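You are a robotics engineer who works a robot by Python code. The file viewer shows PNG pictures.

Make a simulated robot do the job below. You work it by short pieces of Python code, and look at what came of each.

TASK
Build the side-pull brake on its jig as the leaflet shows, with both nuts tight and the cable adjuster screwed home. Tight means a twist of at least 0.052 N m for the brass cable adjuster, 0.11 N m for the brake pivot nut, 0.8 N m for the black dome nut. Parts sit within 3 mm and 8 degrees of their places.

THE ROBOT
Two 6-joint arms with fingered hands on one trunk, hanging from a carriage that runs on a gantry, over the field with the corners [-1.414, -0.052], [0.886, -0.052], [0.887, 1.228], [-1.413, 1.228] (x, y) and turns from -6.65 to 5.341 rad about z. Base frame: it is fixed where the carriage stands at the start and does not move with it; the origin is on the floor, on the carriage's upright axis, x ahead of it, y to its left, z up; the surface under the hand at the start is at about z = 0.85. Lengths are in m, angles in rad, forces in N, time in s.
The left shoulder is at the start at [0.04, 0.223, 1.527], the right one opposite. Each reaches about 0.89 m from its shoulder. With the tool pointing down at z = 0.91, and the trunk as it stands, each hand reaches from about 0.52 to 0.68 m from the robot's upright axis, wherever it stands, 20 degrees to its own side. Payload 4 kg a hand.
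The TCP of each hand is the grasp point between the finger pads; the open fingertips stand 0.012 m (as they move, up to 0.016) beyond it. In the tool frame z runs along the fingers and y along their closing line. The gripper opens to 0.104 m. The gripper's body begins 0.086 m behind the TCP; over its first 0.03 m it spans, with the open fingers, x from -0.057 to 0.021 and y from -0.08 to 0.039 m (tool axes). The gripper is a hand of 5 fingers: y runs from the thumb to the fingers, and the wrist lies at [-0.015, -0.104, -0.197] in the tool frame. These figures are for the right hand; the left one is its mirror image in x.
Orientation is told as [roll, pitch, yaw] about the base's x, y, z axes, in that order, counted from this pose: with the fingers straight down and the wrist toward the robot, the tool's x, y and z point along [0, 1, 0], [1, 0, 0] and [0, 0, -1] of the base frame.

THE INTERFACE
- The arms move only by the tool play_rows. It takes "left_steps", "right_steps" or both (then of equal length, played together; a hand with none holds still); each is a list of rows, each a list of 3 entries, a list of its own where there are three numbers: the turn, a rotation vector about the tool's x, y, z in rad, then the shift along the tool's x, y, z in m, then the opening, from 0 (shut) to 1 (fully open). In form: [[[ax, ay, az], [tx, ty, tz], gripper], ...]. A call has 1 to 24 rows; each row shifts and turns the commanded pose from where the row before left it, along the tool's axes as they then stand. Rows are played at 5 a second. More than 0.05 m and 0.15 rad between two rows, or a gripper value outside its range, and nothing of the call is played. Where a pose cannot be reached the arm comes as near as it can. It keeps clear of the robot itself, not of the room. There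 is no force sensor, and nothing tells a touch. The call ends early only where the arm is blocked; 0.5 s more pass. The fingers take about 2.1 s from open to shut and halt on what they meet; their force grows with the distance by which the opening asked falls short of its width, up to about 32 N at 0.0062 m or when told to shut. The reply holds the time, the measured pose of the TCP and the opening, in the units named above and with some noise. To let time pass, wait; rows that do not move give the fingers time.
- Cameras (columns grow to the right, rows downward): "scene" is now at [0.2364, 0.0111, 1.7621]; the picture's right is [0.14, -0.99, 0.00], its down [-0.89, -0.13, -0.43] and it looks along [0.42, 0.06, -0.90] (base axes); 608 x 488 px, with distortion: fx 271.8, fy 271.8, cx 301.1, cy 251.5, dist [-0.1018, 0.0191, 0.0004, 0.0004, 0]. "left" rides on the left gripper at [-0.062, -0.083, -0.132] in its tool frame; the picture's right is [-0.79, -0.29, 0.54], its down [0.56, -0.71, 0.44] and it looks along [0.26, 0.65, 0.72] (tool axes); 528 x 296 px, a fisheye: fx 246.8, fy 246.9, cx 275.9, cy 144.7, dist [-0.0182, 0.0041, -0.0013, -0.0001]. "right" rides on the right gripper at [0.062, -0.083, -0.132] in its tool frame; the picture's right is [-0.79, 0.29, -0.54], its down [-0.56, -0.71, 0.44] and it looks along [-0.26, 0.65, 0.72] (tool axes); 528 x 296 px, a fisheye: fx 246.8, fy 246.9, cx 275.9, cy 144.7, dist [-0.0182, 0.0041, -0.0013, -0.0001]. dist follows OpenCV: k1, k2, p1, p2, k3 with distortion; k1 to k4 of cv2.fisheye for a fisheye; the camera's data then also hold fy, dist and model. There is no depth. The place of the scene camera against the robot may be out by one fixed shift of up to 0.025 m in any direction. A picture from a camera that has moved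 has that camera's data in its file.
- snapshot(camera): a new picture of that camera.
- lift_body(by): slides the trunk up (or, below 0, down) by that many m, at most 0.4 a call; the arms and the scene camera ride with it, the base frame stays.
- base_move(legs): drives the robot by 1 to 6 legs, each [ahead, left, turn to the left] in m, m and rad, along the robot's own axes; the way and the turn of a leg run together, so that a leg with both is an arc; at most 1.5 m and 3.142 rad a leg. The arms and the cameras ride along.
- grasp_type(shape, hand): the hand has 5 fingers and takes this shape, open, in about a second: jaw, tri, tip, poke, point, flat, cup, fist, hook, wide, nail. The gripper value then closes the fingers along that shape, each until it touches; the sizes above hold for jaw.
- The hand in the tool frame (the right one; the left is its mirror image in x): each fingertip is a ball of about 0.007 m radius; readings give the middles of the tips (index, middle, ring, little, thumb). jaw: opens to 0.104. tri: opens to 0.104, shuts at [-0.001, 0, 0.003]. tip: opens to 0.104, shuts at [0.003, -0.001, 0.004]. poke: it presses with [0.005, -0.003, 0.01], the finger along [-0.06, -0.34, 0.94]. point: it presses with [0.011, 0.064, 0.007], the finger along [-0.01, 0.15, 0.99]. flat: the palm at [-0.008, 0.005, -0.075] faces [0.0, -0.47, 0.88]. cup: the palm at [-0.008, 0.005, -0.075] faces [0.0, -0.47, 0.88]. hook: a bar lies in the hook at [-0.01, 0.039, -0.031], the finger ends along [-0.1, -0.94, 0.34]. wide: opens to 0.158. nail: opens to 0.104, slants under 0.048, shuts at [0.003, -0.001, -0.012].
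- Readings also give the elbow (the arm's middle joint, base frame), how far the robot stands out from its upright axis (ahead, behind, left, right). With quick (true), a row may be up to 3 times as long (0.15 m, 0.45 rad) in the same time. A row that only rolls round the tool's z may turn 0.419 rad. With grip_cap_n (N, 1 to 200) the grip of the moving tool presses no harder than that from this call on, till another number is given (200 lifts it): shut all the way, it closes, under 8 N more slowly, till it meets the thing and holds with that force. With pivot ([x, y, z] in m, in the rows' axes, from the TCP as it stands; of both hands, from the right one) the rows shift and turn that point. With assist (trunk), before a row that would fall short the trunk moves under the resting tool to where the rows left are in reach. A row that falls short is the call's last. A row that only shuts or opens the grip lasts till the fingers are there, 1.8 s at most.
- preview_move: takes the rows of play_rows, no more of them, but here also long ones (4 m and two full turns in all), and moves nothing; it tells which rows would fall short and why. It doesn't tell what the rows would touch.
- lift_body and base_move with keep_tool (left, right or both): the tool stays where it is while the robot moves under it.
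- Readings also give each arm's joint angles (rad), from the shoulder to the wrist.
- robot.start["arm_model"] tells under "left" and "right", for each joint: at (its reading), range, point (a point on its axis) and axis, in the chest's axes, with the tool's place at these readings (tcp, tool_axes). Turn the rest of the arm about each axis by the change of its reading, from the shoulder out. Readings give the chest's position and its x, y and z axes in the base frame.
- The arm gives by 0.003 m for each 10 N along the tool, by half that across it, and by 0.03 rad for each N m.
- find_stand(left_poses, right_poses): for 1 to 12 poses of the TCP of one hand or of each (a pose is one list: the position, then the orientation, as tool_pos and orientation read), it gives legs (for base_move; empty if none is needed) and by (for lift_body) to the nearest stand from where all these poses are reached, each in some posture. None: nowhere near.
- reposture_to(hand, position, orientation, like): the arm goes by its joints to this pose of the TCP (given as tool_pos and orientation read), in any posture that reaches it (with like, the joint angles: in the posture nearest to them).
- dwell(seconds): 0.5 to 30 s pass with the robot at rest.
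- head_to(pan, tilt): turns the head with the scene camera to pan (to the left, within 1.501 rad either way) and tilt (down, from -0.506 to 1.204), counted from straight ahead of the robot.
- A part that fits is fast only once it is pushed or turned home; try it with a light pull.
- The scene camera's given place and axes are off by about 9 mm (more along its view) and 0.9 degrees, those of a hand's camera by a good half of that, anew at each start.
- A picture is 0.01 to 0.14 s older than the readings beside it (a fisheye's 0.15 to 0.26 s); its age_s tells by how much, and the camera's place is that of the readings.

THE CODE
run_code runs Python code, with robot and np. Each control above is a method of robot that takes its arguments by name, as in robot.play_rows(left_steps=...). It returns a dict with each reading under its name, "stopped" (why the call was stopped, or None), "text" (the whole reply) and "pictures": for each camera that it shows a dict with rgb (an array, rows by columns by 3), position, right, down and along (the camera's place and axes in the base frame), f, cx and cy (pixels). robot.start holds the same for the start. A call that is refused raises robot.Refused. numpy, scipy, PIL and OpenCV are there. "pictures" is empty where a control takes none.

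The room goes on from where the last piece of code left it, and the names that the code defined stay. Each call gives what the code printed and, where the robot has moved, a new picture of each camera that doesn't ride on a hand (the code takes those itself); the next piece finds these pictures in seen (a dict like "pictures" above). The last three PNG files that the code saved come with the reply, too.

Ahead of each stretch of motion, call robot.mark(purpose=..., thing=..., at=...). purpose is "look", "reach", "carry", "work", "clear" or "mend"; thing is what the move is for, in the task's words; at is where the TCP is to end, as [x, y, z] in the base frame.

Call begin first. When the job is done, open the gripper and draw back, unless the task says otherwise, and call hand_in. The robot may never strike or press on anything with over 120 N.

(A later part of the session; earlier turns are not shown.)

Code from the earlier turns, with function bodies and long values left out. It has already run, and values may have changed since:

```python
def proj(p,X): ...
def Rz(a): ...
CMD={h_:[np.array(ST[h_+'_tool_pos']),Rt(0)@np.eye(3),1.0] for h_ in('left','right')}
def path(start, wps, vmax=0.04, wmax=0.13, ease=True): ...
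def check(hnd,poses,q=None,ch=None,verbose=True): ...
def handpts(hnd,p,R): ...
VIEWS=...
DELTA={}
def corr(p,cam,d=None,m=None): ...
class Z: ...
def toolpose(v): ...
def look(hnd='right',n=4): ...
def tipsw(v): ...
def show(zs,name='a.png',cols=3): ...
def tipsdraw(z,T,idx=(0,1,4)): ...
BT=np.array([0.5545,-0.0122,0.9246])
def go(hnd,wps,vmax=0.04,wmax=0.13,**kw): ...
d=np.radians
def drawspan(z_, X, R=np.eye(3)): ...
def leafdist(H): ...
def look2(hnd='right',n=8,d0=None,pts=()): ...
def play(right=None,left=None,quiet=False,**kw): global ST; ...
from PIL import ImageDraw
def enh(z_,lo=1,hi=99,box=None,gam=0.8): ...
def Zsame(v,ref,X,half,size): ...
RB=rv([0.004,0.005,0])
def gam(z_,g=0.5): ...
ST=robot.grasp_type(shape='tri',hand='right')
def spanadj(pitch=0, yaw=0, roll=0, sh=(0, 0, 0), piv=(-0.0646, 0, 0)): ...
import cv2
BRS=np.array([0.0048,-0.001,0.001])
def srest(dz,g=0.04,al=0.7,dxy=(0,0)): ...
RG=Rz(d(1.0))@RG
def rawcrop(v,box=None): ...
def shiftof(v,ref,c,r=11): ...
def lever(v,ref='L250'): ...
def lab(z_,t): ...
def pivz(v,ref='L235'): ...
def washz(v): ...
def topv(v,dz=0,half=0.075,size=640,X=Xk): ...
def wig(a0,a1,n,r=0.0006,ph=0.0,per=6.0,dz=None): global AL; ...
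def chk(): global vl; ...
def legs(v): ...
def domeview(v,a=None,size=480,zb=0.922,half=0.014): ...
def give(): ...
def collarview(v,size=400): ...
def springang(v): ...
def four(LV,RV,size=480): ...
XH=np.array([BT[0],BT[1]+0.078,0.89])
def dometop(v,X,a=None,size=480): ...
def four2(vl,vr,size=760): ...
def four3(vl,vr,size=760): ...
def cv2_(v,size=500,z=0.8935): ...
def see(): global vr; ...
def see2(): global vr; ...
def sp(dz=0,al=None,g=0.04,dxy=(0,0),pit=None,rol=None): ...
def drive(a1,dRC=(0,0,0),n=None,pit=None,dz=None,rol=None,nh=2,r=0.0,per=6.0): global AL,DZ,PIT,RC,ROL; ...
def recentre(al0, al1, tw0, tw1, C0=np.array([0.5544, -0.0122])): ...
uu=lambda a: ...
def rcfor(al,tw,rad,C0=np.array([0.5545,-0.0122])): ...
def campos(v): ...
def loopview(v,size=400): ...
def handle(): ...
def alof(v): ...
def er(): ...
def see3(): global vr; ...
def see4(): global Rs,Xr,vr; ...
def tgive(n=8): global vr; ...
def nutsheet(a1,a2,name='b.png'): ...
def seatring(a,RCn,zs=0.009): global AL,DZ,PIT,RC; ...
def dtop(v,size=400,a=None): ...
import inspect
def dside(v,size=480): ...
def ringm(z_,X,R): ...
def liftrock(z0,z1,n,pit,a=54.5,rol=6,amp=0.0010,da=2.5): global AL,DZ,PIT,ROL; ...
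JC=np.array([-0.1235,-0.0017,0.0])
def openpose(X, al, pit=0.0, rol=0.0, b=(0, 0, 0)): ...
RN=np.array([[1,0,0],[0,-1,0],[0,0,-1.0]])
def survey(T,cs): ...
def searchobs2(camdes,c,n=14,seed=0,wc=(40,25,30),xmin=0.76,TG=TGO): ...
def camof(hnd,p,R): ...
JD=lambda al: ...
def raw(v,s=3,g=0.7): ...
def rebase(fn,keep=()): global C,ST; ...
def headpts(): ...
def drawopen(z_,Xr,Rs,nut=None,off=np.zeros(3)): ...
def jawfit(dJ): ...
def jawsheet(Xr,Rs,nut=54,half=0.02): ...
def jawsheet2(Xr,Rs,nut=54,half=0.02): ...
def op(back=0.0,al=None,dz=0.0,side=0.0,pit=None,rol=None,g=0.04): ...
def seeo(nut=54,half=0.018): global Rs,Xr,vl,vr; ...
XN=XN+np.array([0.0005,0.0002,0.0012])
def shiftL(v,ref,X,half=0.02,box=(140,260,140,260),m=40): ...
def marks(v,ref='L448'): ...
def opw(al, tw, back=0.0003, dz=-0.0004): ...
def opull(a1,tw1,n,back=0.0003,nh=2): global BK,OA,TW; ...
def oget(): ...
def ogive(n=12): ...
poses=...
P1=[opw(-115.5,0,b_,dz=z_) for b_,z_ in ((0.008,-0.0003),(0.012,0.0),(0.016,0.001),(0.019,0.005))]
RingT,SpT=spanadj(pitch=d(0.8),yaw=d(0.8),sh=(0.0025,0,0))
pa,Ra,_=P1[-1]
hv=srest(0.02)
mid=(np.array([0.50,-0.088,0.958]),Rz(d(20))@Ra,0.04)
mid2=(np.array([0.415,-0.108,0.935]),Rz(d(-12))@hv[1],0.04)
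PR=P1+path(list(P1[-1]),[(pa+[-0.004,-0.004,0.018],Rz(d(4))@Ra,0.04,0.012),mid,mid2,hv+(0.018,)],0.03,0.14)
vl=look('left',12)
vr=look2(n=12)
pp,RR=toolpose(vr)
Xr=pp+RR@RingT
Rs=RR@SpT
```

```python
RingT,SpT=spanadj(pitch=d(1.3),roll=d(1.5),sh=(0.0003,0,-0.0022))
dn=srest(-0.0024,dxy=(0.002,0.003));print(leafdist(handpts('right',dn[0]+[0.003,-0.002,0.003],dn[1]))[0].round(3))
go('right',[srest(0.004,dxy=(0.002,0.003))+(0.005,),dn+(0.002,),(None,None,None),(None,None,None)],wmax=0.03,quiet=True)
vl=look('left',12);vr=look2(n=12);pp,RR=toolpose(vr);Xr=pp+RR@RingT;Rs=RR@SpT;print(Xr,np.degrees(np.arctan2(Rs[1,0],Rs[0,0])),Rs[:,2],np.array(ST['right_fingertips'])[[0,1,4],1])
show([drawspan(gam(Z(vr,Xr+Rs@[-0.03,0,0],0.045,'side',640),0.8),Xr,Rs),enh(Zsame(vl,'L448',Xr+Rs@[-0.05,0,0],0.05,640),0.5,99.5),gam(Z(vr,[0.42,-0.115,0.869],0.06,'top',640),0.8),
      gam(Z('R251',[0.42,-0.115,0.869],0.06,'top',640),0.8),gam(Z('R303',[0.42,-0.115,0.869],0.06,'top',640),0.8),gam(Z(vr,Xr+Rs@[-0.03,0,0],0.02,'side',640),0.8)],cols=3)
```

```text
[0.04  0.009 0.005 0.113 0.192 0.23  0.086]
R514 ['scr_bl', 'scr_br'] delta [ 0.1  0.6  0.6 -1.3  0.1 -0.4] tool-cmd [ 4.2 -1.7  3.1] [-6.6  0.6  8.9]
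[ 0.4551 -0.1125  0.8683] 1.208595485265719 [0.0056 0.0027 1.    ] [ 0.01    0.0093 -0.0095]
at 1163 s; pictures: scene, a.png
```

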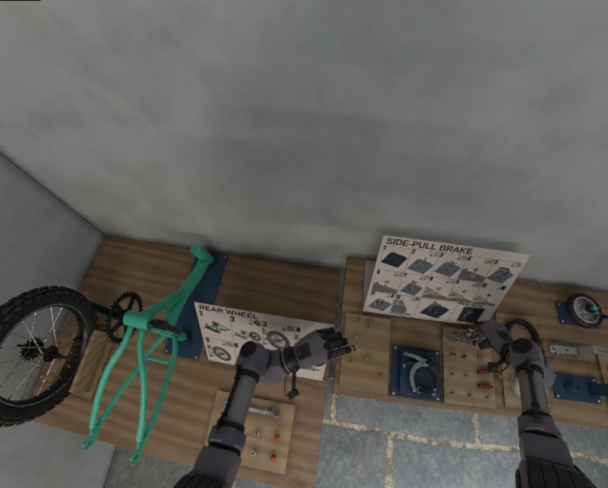

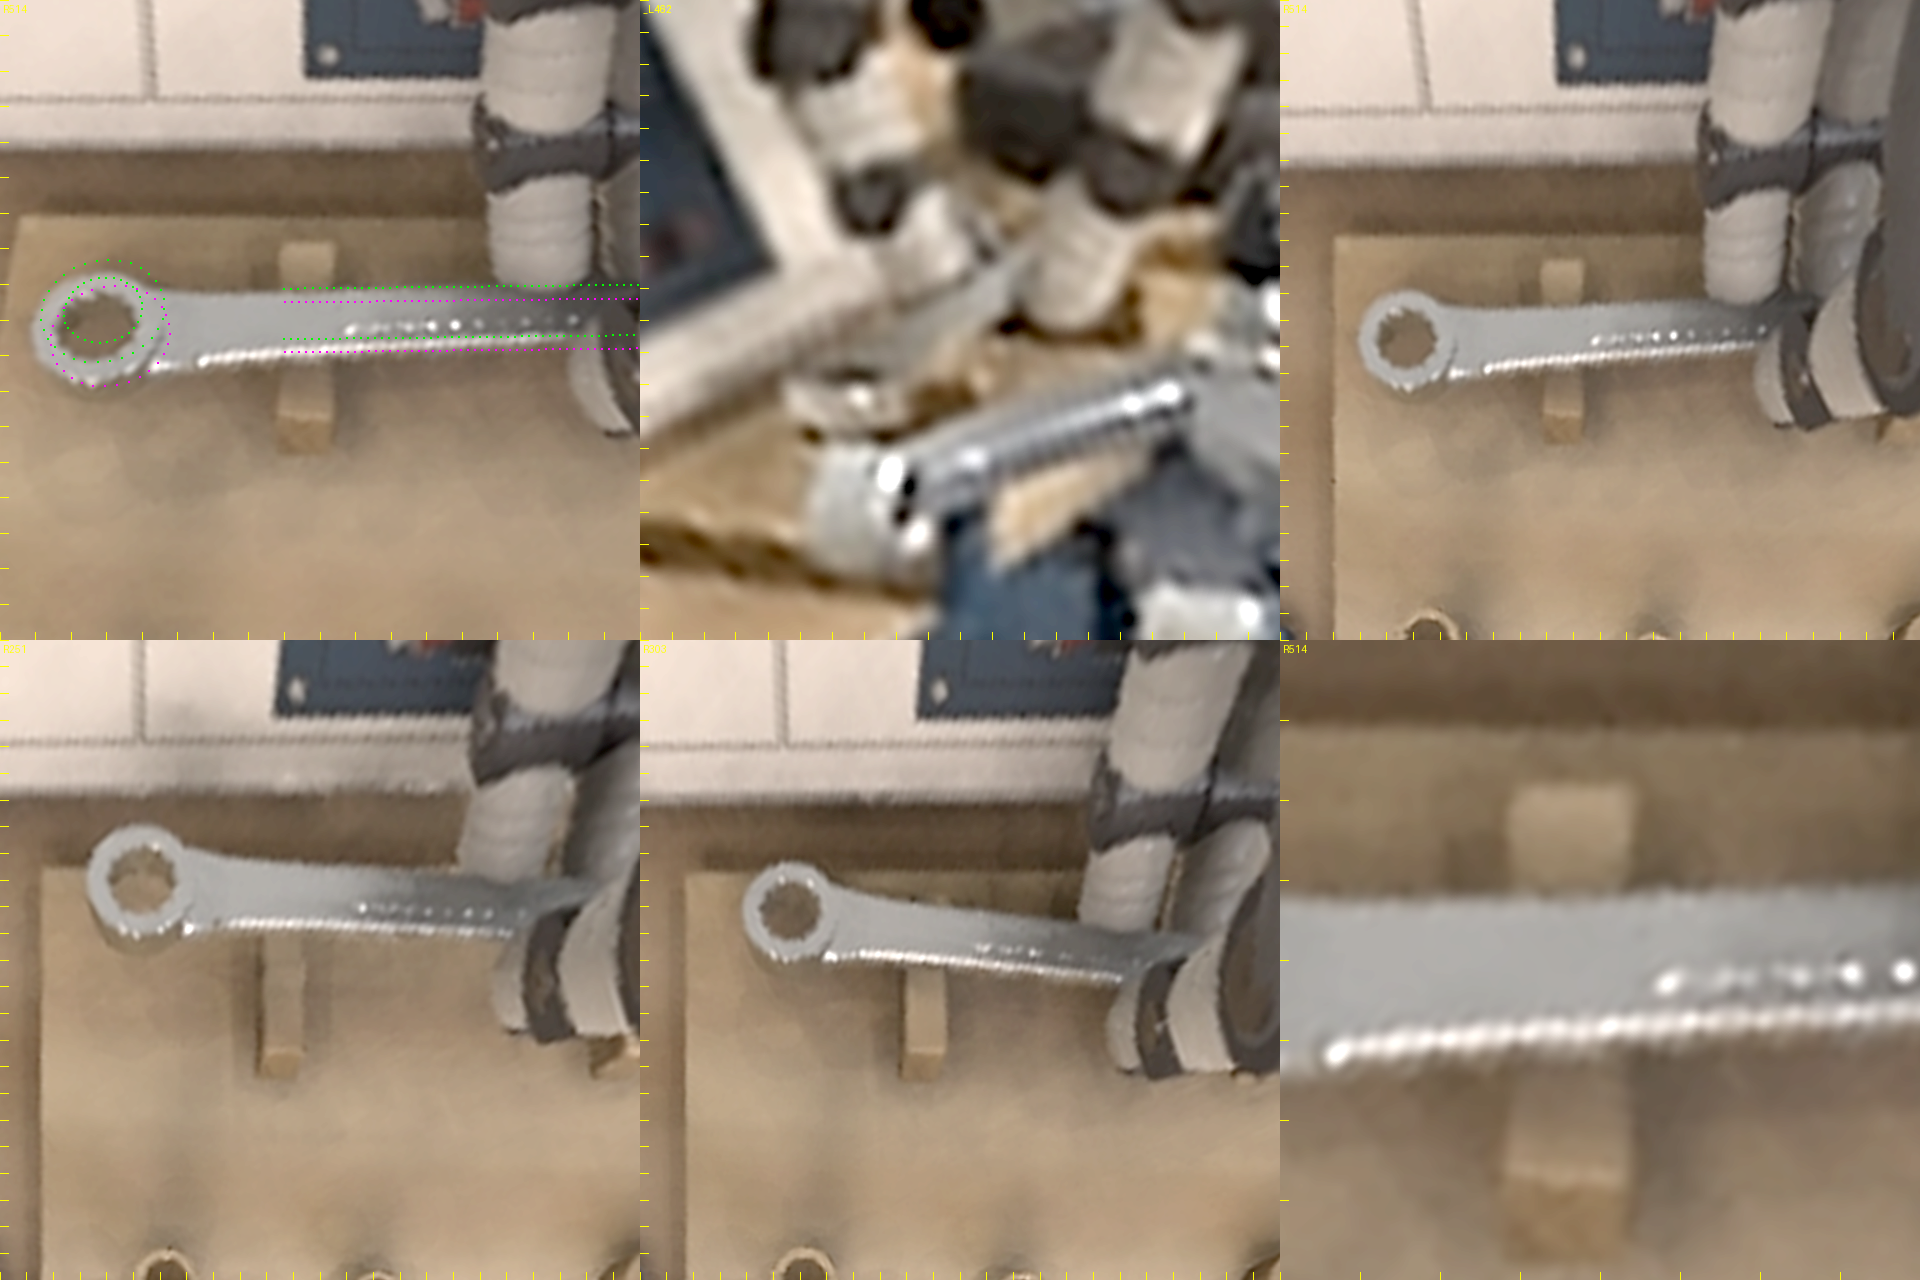

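```python
robot.mark(purpose='clear',thing='spanner',at=[0.39,-0.10,0.93])
p0,R0_,_=CMD['right']
go('right',[(p0,R0_,0.14),(p0+[0,0.001,0.02],R0_,0.14,0.008),(None,None,None)],quiet=True)
vr=look2(n=6);vS=vr
robot.mark(purpose='reach',thing='brake arms (pad holders)',at=[0.5545,0.066,0.925])
R90=Rz(d(90))@RN
go('right',[(p0+[0.02,0.02,0.06],Rz(d(12))@R0_,0.14),(np.array([0.50,0.035,0.985]),Rz(d(60))@RN,0.14)],wmax=0.14,quiet=True)
ST=robot.grasp_type(shape='tip',hand='right');CMD['right'][2]=1.0;print(ST['right_fingertips'],ST['right_width'])
vr=look2(n=10);vl=look('left',12);marks(vl)
show([gam(Z(vS,[0.42,-0.115,0.869],0.06,'top',660),0.8),gam(Z(vr,XH+[0,-0.03,0],0.07,'top',660),0.7),gam(Z(vr,[0.5545,0.066,0.919],0.04,'top',660),0.7),
      enh(Z(vr,[BT[0],BT[1],0.92],0.014,'side',660),0.5,99.5,gam=0.8),enh(Zsame(vl,'L448',[0.565,0.0,0.91],0.085,660),0.5,99.5),enh(Zsame(vl,'L448',XN+[0,0,0.002],0.016,660),0.5,99.5)],cols=3)
```

```text
R515 ['scr_bl', 'scr_br'] delta [ 0.1  1.   0.5 -1.1  0.1 -1.1] tool-cmd [ 3.8 -1.2  3.3] [-6.7  0.   6.8]
[[0.0103, 0.0553, 0.0043], [-0.0106, -0.0043, -0.0422], [-0.0259, -0.0077, -0.0551], [-0.0415, -0.0099, -0.0625], [0.0003, -0.0578, 0.0023]] 0.0975
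R516 ['scr_br', 'scr_fl', 'scr_fr'] delta [ 0.3 -0.1 -0.1  0.   0.3 -0.1] tool-cmd [3.  0.4 3. ] [-4.8 -2.3  8.4]
L463 deck (0.7, 0.8, 0.99) {'dome': (-0.1, -0.1, 0.9), 'lever': (-3.0, 0.0, 0.95), 'sholder': (-2.9, -1.4, 0.9), 'eye': (-3.3, 0.3, 0.54)}
at 1175 s; pictures: scene, a.png
```

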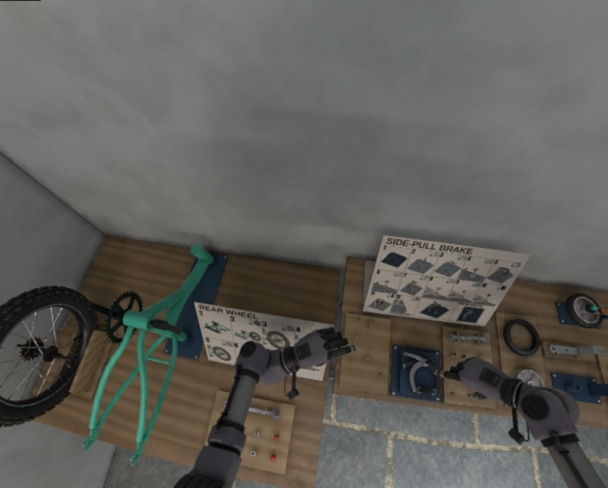

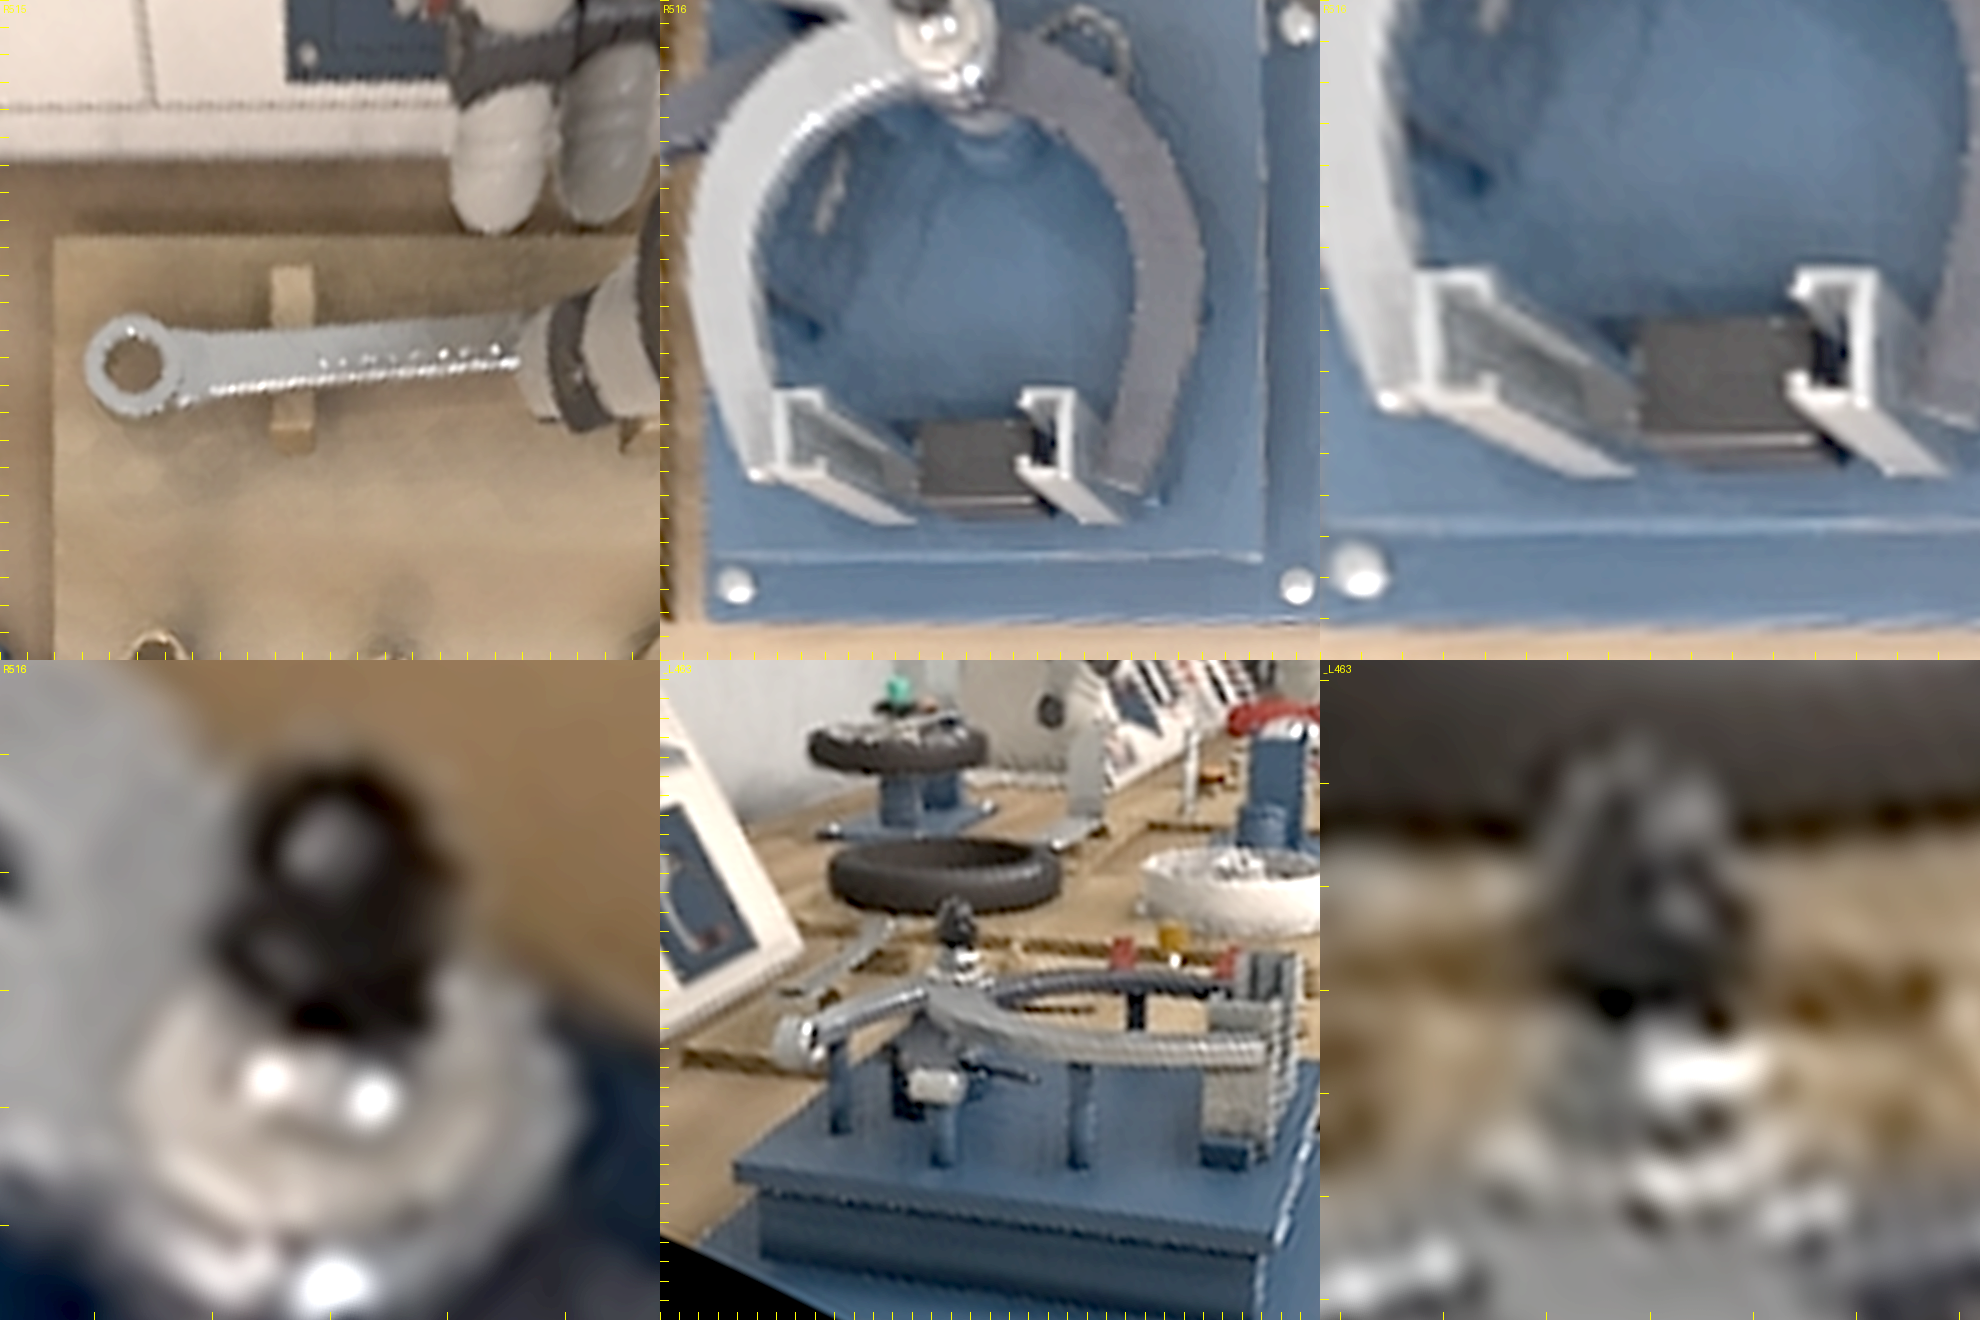

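```python
RSP=Rz(d(77))@RN;BSP=np.array([0.0035,0.0005,0.0035])
def spread(z,g,dx=0.0,dy=0.0):return (np.array([0.5548+dx,0.0667+dy,z])-RSP@np.array([0.0033,-0.0005,0])-BSP,RSP,g)
play(right=[(CMD['right'][0]+[0.004,0.002,0],Rz(d(3))@CMD['right'][1],0.6),(CMD['right'][0]+[0.010,0.006,0],Rz(d(6))@CMD['right'][1],0.3)],quiet=True,grip_cap_n=8)
go('right',[spread(0.975,0.05)+(0.008,),spread(0.940,0.03)+(0.008,),(None,None,None),(None,None,None)],quiet=True)
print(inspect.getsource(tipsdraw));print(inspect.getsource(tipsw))
vr=look2(n=10);vl=look('left',12);print(np.array(ST['right_fingertips'])[[0,4]]);print(tipsw(vr)[[0,4]])
show([gam(Z(vr,[0.5545,0.066,0.919],0.04,'top',660),0.7),tipsdraw(gam(Z(vr,[0.5545,0.066,0.925],0.04,'side',660),0.7),vr),enh(Zsame(vl,'L448',[0.5545,0.066,0.925],0.04,660),0.5,99.5)],cols=3)
```

```text
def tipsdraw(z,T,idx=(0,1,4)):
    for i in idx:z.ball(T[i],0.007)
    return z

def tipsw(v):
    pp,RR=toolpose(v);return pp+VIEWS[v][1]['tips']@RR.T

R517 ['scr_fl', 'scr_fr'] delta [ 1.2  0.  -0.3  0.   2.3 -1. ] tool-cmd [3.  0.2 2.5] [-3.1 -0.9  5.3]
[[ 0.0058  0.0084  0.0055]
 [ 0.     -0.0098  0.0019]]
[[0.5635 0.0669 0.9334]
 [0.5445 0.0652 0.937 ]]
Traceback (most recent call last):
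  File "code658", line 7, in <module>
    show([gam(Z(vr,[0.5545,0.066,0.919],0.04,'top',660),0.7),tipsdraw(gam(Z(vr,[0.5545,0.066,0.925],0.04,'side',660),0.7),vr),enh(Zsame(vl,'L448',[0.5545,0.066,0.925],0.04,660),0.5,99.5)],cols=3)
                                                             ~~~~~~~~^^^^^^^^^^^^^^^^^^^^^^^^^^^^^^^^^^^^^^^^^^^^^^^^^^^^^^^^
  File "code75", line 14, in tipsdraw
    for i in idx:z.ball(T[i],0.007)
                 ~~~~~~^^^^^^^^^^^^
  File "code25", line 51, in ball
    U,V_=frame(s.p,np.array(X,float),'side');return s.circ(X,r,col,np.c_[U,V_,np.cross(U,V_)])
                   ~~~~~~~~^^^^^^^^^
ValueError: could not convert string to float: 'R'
at 1181 s; pictures: scene
```

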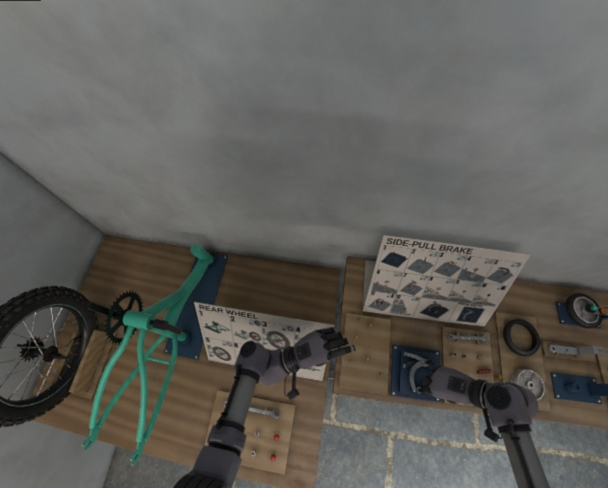

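```python
def td(z_,v,idx=(0,4)):
    z_.d=ImageDraw.Draw(z_.im);return tipsdraw(z_,tipsw(v),idx)
def seeh():
    show([gam(Z(vr,[0.5545,0.066,0.919],0.04,'top',660),0.7),td(gam(Z(vr,[0.5545,0.066,0.925],0.04,'side',660),0.7),vr),td(enh(Zsame(vl,'L448',[0.5545,0.066,0.925],0.04,660),0.5,99.5),vr)],cols=3)
seeh()
```

```text
at 1181 s; pictures: a.png
```

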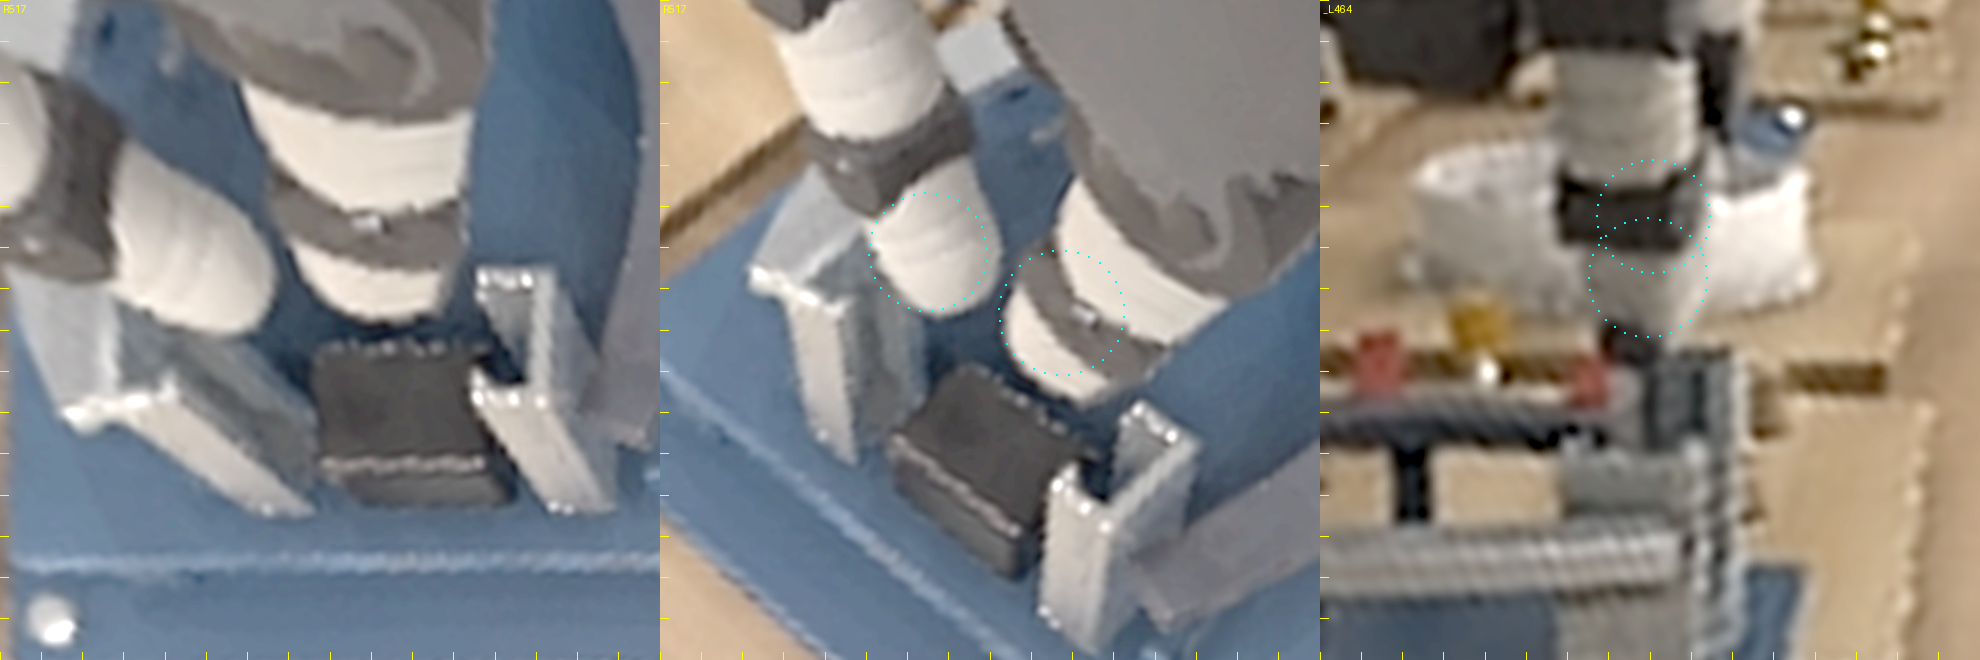

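```python
robot.mark(purpose='work',thing='brake arms (spread to their stops)',at=[0.5545,0.066,0.925])
go('right',[spread(0.9265,0.03,0.0,0.001)+(0.004,),spread(0.9265,0.065,-0.0002,0.001),spread(0.9265,0.10,-0.0005,0.001),(None,None,None),(None,None,None)],quiet=True)
vr=look2(n=10);vl=look('left',12);marks(vl);print(np.array(ST['right_fingertips'])[[0,4]]);print(tipsw(vr)[[0,4]]);seeh()
```

```text
R518 ['scr_fl', 'scr_fr'] delta [ 0.1  0.1 -0.5 -0.1  0.1 -0.7] tool-cmd [2.1 0.  3.3] [-4.5 -2.2  4.3]
L465 deck (0.8, 0.7, 0.97) {'dome': (0.1, 0.1, 0.79), 'lever': (0.8, -0.2, 0.96), 'sholder': (-1.6, -0.6, 0.93), 'eye': (-2.0, -0.1, 0.69)}
[[ 0.0053  0.0114  0.0052]
 [ 0.0005 -0.0117  0.0032]]
[[0.5649 0.0665 0.9211]
 [0.5413 0.0669 0.9231]]
at 1190 s; pictures: scene, a.png
```

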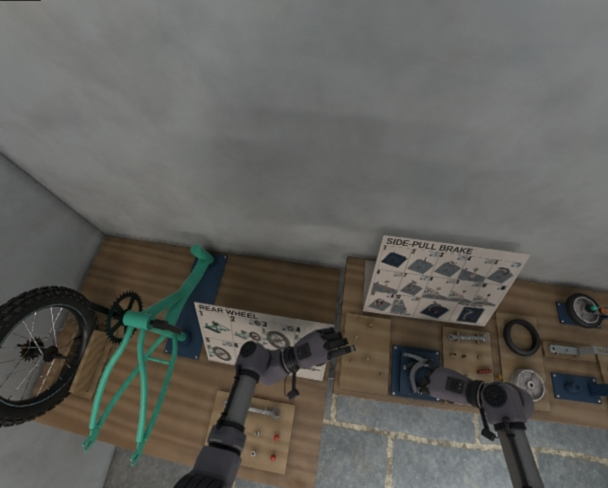

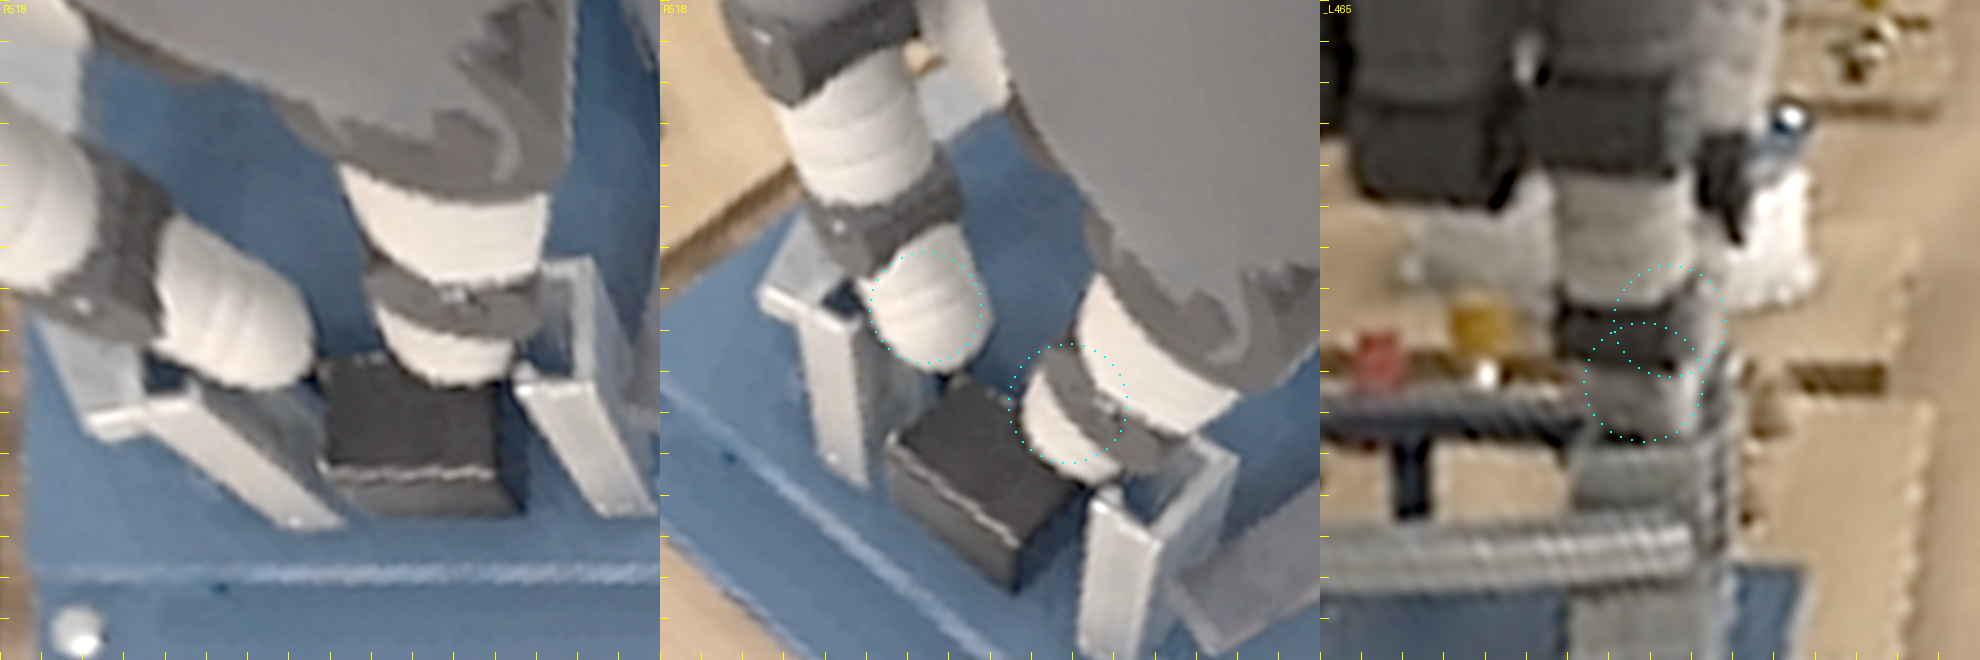

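```python
play(right=[spread(0.9262,0.13,0.0012,0.001),spread(0.926,0.165,0.003,0.001)]+[spread(0.926,0.165,0.003,0.001)]*3,quiet=True)
vr=look2(n=10);vl=look('left',12);marks(vl);print(np.array(ST['right_fingertips'])[[0,4]]);print(tipsw(vr)[[0,4]]);seeh()
```

```text
R519 ['scr_fl', 'scr_fr'] delta [ 0.1 -0.4 -0.5  0.6  0.2 -0.1] tool-cmd [2.3 0.4 1.9] [-3.  -2.5  6.5]
L466 deck (0.7, 0.7, 0.98) {'dome': (0.7, 0.2, 0.6), 'lever': (1.0, 1.8, 0.95), 'sholder': (-5.2, -1.5, 0.85), 'eye': (-5.4, 4.1, 0.5)}
[[ 0.0068  0.0153  0.0042]
 [-0.0007 -0.0157  0.0027]]
[[0.5728 0.0676 0.9202]
 [0.5409 0.067  0.9217]]
at 1201 s; pictures: scene, a.png
```

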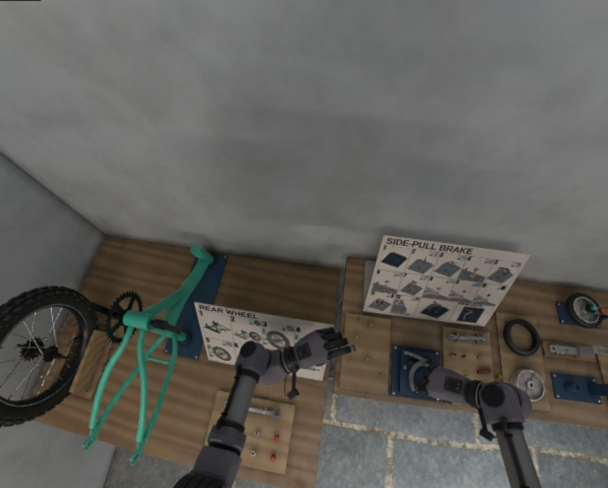

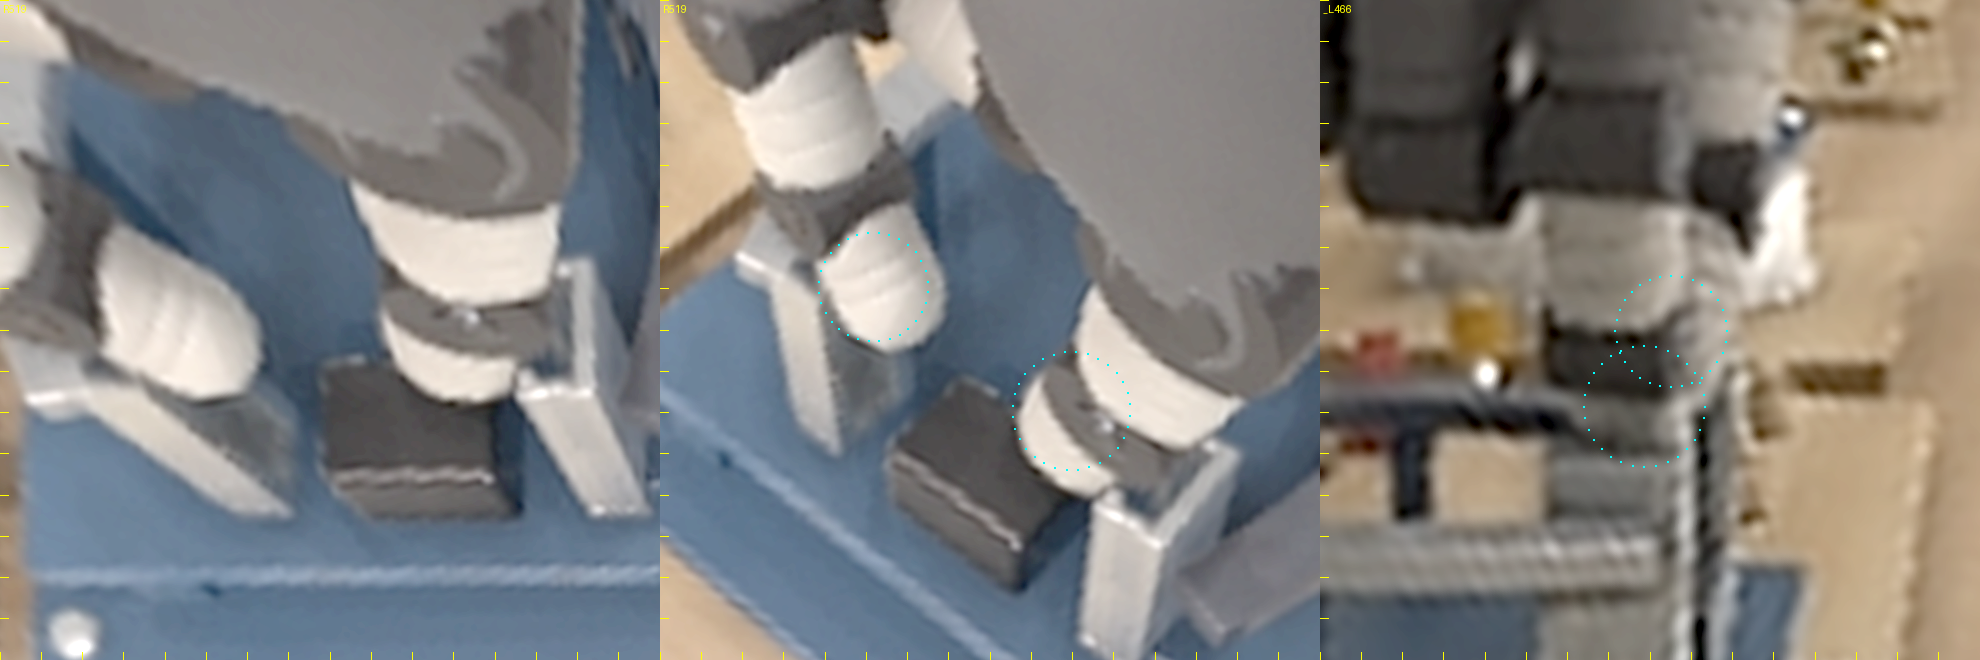

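```python
robot.mark(purpose='clear',thing='brake arms',at=[0.55,0.066,0.96])
play(right=[spread(0.9275,0.12,0.0022,0.001),spread(0.932,0.10,0.002,0.001),spread(0.942,0.10,0.001,0.001),spread(0.955,0.10,-0.004,0.0),spread(0.965,0.10,-0.018,-0.004)]+[spread(0.965,0.10,-0.018,-0.004)]*2,quiet=True)
vr=look2(n=12);vl=look('left',16);marks(vl)
show([gam(Z(vr,[0.5545,0.066,0.919],0.04,'top',660),0.7),gam(Z(vr,XH+[0,-0.03,0],0.07,'top',660),0.7),enh(Zsame(vl,'L448',[0.565,0.0,0.91],0.085,660),0.5,99.5)],cols=3)
```

```text
R520 ['scr_br', 'scr_fl', 'scr_fr'] delta [ 0.7  0.8  0.1 -1.4  0.7 -0.9] tool-cmd [2.8 0.2 2.8] [-4.4 -1.7  3.7]
L467 deck (0.5, 0.4, 0.97) {'dome': (0.6, 0.5, 0.69), 'lever': (0.5, 0.2, 0.95), 'sholder': (-5.3, -2.6, 0.83), 'eye': (-6.1, 1.5, 0.53)}
at 1203 s; pictures: scene, a.png
```

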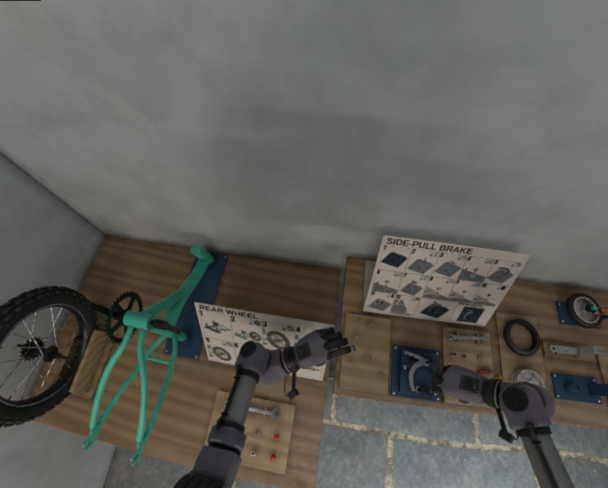

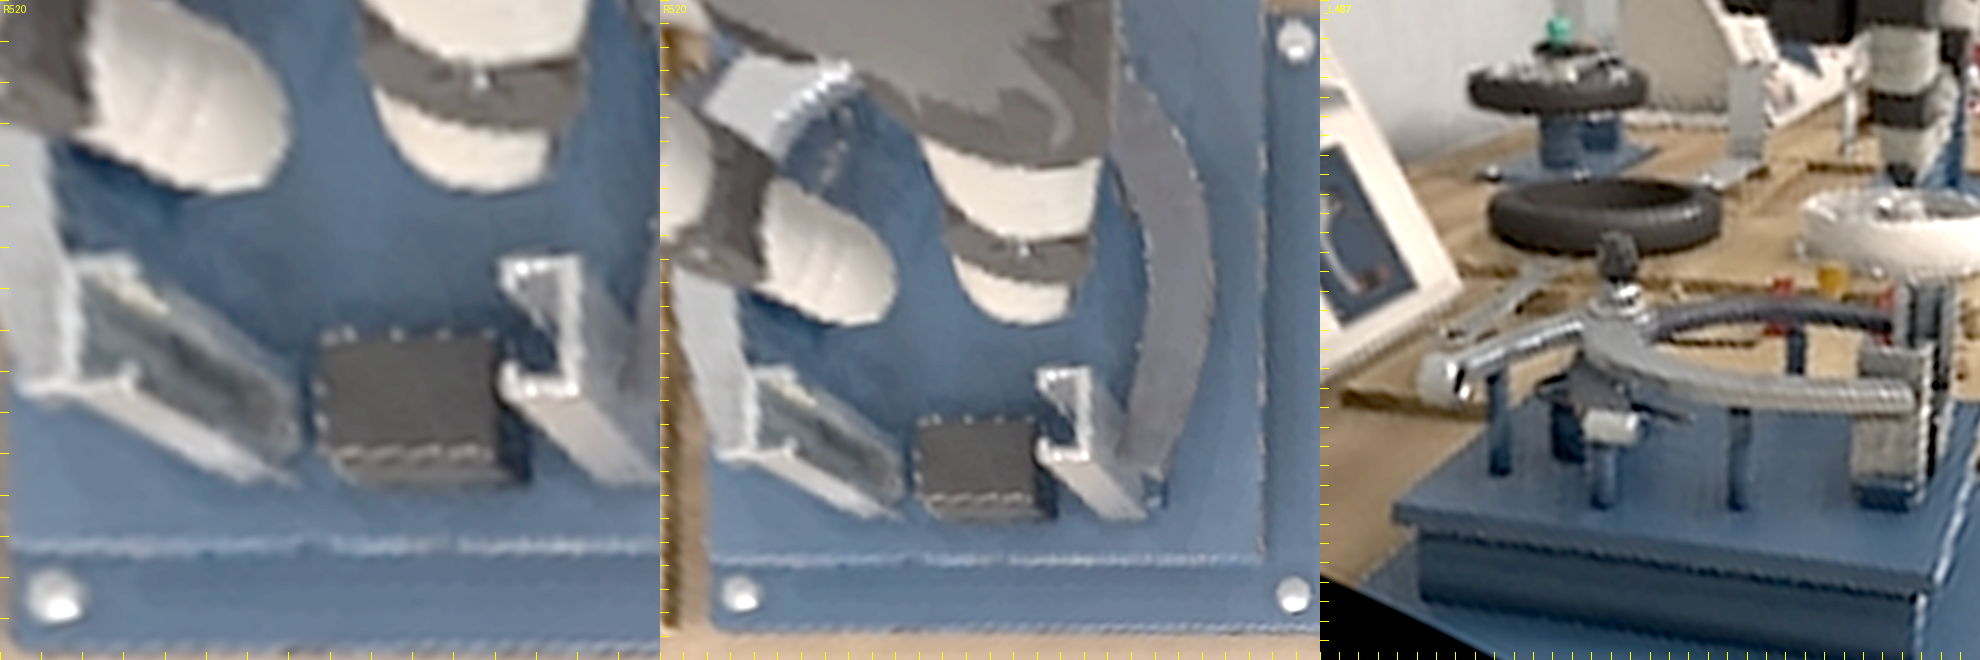

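```python
PD=dict(L=0.044,w=0.008,W=0.011,hf=0.004,H=0.016)
def padlines():
    L,w,W,hf,H=[PD[k] for k in ('L','w','W','hf','H')];prof=[(-W/2,0),(-W/2,hf),(-w/2,hf),(-w/2,H),(w/2,H),(w/2,hf),(W/2,hf),(W/2,0),(-W/2,0)]
    out=[np.array([[s_*L/2,y,z] for y,z in prof]) for s_ in (-1,1)]
    out+=[np.array([[-L/2,y,z],[L/2,y,z]]) for y,z in ((-W/2,0),(W/2,0),(-w/2,H),(w/2,H),(-W/2,hf),(W/2,hf))];return out
def drawpad(z_,X,R,col=(0,255,0)):
    z_.d=ImageDraw.Draw(z_.im)
    for l_ in padlines():z_.line(X+l_@R.T,col)
    return z_
PA=(np.array([0.3425,0.0335,0.855]),Rz(d(0)));PB=(np.array([0.3415,-0.0105,0.855]),Rz(d(10.5)))
for v in ('R74','R112','R113','R114'):print(v,corr(VIEWS[v][1],'right',DELTA.get(v),np.zeros(6))['position'],v in DELTA)
show([drawpad(drawpad(gam(Z(v,[0.34,0.012,0.863],0.04,'side',900),0.8),*PA),*PB) for v in ('R74','R114')],cols=2)
```

```text
R74 [ 0.2675 -0.0107  1.0851] True
R112 [0.3222 0.0864 0.9786] True
R113 [0.3101 0.0924 0.9695] True
R114 [0.3028 0.118  0.9702] True
at 1203 s; pictures: a.png
```

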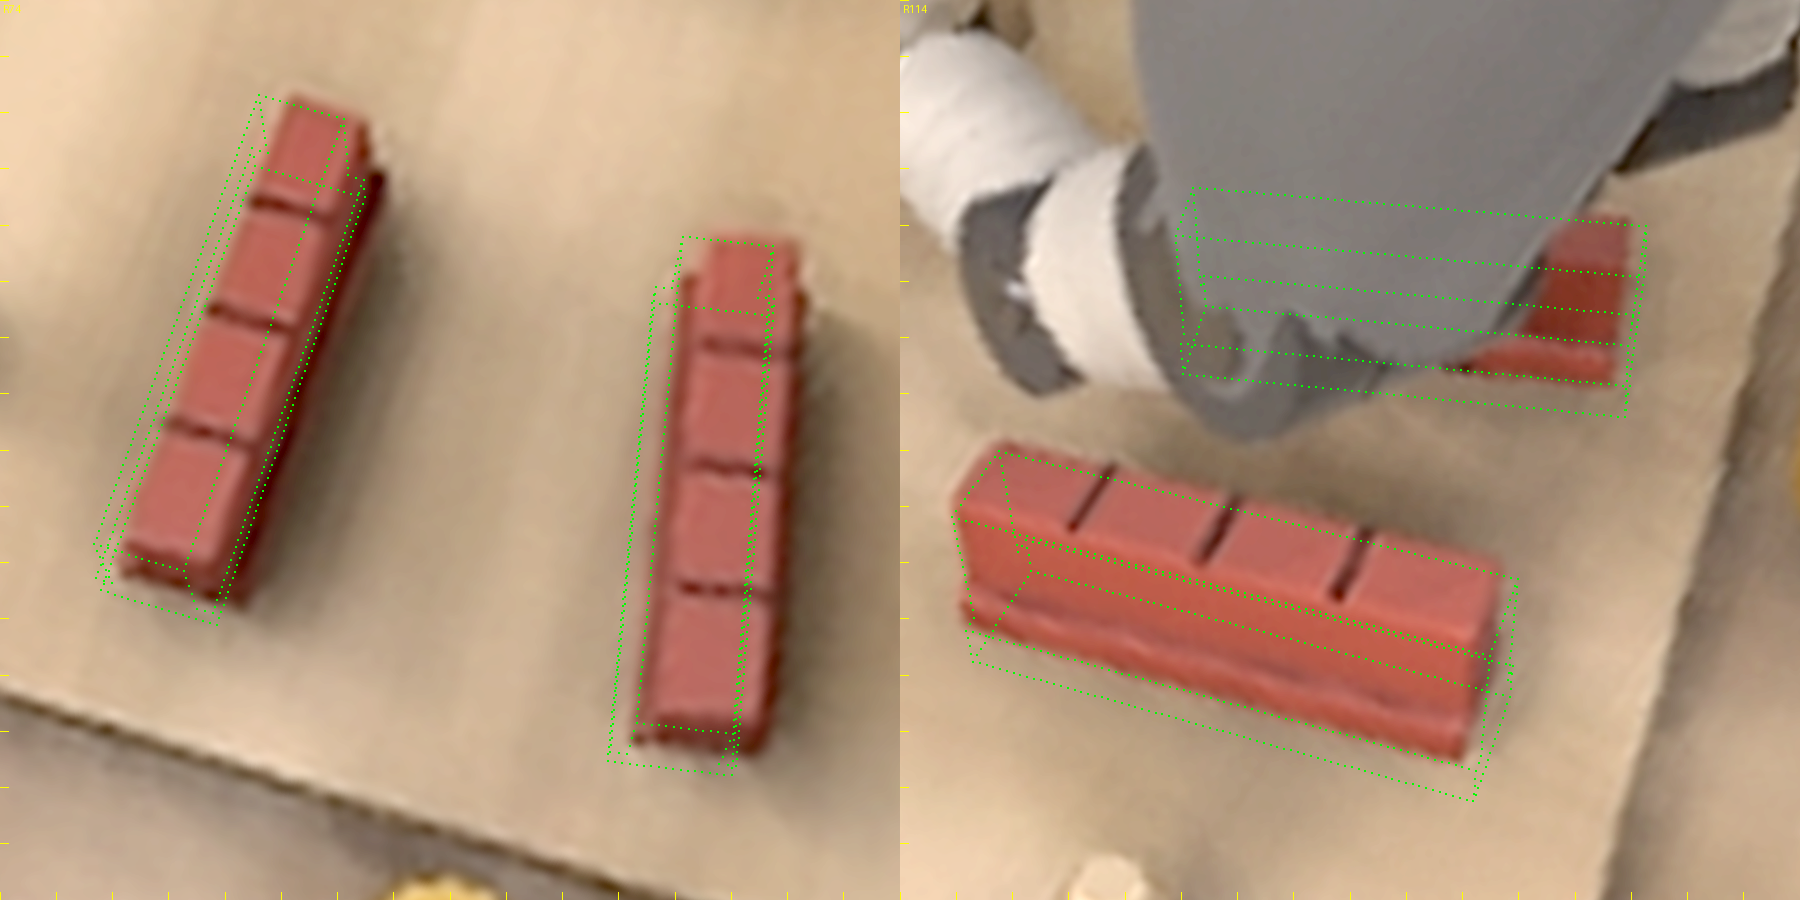

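```python
from scipy.optimize import minimize
def cpic(v):cam,p=VIEWS[v];return corr(p,cam,DELTA.get(v))
def redmap(v):
    im=np.array(VIEWS[v][1]['rgb'],np.float32);r,g,b=im[...,0],im[...,1],im[...,2];return np.clip(((r-g)/(r+g+b+12)-0.085)/0.12,0,1)
def padboxes(pd):
    L,w,W,hf,H=[pd[k] for k in ('L','w','W','hf','H')]
    return [np.array([[x,y,z] for x in (-L/2,L/2) for y in (-a/2,a/2) for z in zz]) for a,zz in ((W,(0,hf)),(w,(0,H)))]
def padmask(c_,X,R,pd,box,ss=6):
    x0,y0,x1,y1=box;m=np.zeros(((y1-y0)*ss,(x1-x0)*ss),np.uint8)
    for B in padboxes(pd):
        u_=(np.array(proj(c_,X+B@R.T))-[x0,y0]+0.5)*ss-0.5;h_=cv2.convexHull(np.round(u_*16).astype(np.int32));cv2.fillConvexPoly(m,h_,255,cv2.LINE_AA,4)
    return cv2.GaussianBlur(cv2.resize(m.astype(np.float32)/255,(x1-x0,y1-y0),interpolation=cv2.INTER_AREA),(0,0),0.8)
def padbox(c_,X,R,pd,m=6):
    u_=np.array(proj(c_,X+np.vstack(padboxes(pd))@R.T));return (max(0,int(u_[:,0].min())-m),max(0,int(u_[:,1].min())-m),min(528,int(u_[:,0].max())+m),min(296,int(u_[:,1].max())+m))
items=[('R74',0),('R114',0),('R74',1)];CP={v:cpic(v) for v,_ in items};RM={v:redmap(v) for v,_ in items}
def unpack(x):
    pd=dict(zip(('L','w','W','hf','H'),x[7:]/1000));return [(np.array([x[3*i]/1000,x[3*i+1]/1000,x[6]/1000]),Rz(d(x[3*i+2]))) for i in (0,1)],pd
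x0_=np.array([343,31.2,0,342,-12.8,10.5,855.5,42.5,8,11,3.5,14.5]);Ps,pd=unpack(x0_);BX={it:padbox(CP[it[0]],*Ps[it[1]],pd,5) for it in items}
def res_(x):
    Ps,pd=unpack(x);o=[]
    for it in items:
        b_=BX[it];o.append((padmask(CP[it[0]],*Ps[it[1]],pd,b_)-RM[it[0]][b_[1]:b_[3],b_[0]:b_[2]]).ravel())
    return np.r_[np.concatenate(o),(x[6]-855.3)*2]
def lsq(f,x,h=0.15,it=12):
    x=np.array(x,float);h=np.ones(len(x))*h
    for _ in range(it):
        r0=f(x);J=np.array([(f(x+np.eye(len(x))[i]*h[i])-f(x-np.eye(len(x))[i]*h[i]))/(2*h[i]) for i in range(len(x))]).T
        dx=-np.linalg.solve(J.T@J+1e-2*np.eye(len(x)),J.T@r0);x=x+np.clip(dx,-8*h,8*h)
    return x,np.sum(f(x)**2)
xs,c_=lsq(res_,x0_);print(xs.round(2),c_);(PA,PB),PD=unpack(xs)
show([drawpad(drawpad(gam(Z(v,[0.34,0.012,0.863],0.04,'side',660),0.8),*PA),*PB) for v in ('R74','R114','R113')],cols=3)
show([gam(Z(v,[0.5545,0.066,0.919],0.036,'top',900),0.7) for v in ('R497','R498')],name='b.png',cols=2)
```

```text
[344.    31.47   0.28 343.28 -12.56  10.66 856.49  43.53   9.09  12.39   5.22  13.71] 44.84292293894849
at 1203 s; pictures: a.png, b.png
```

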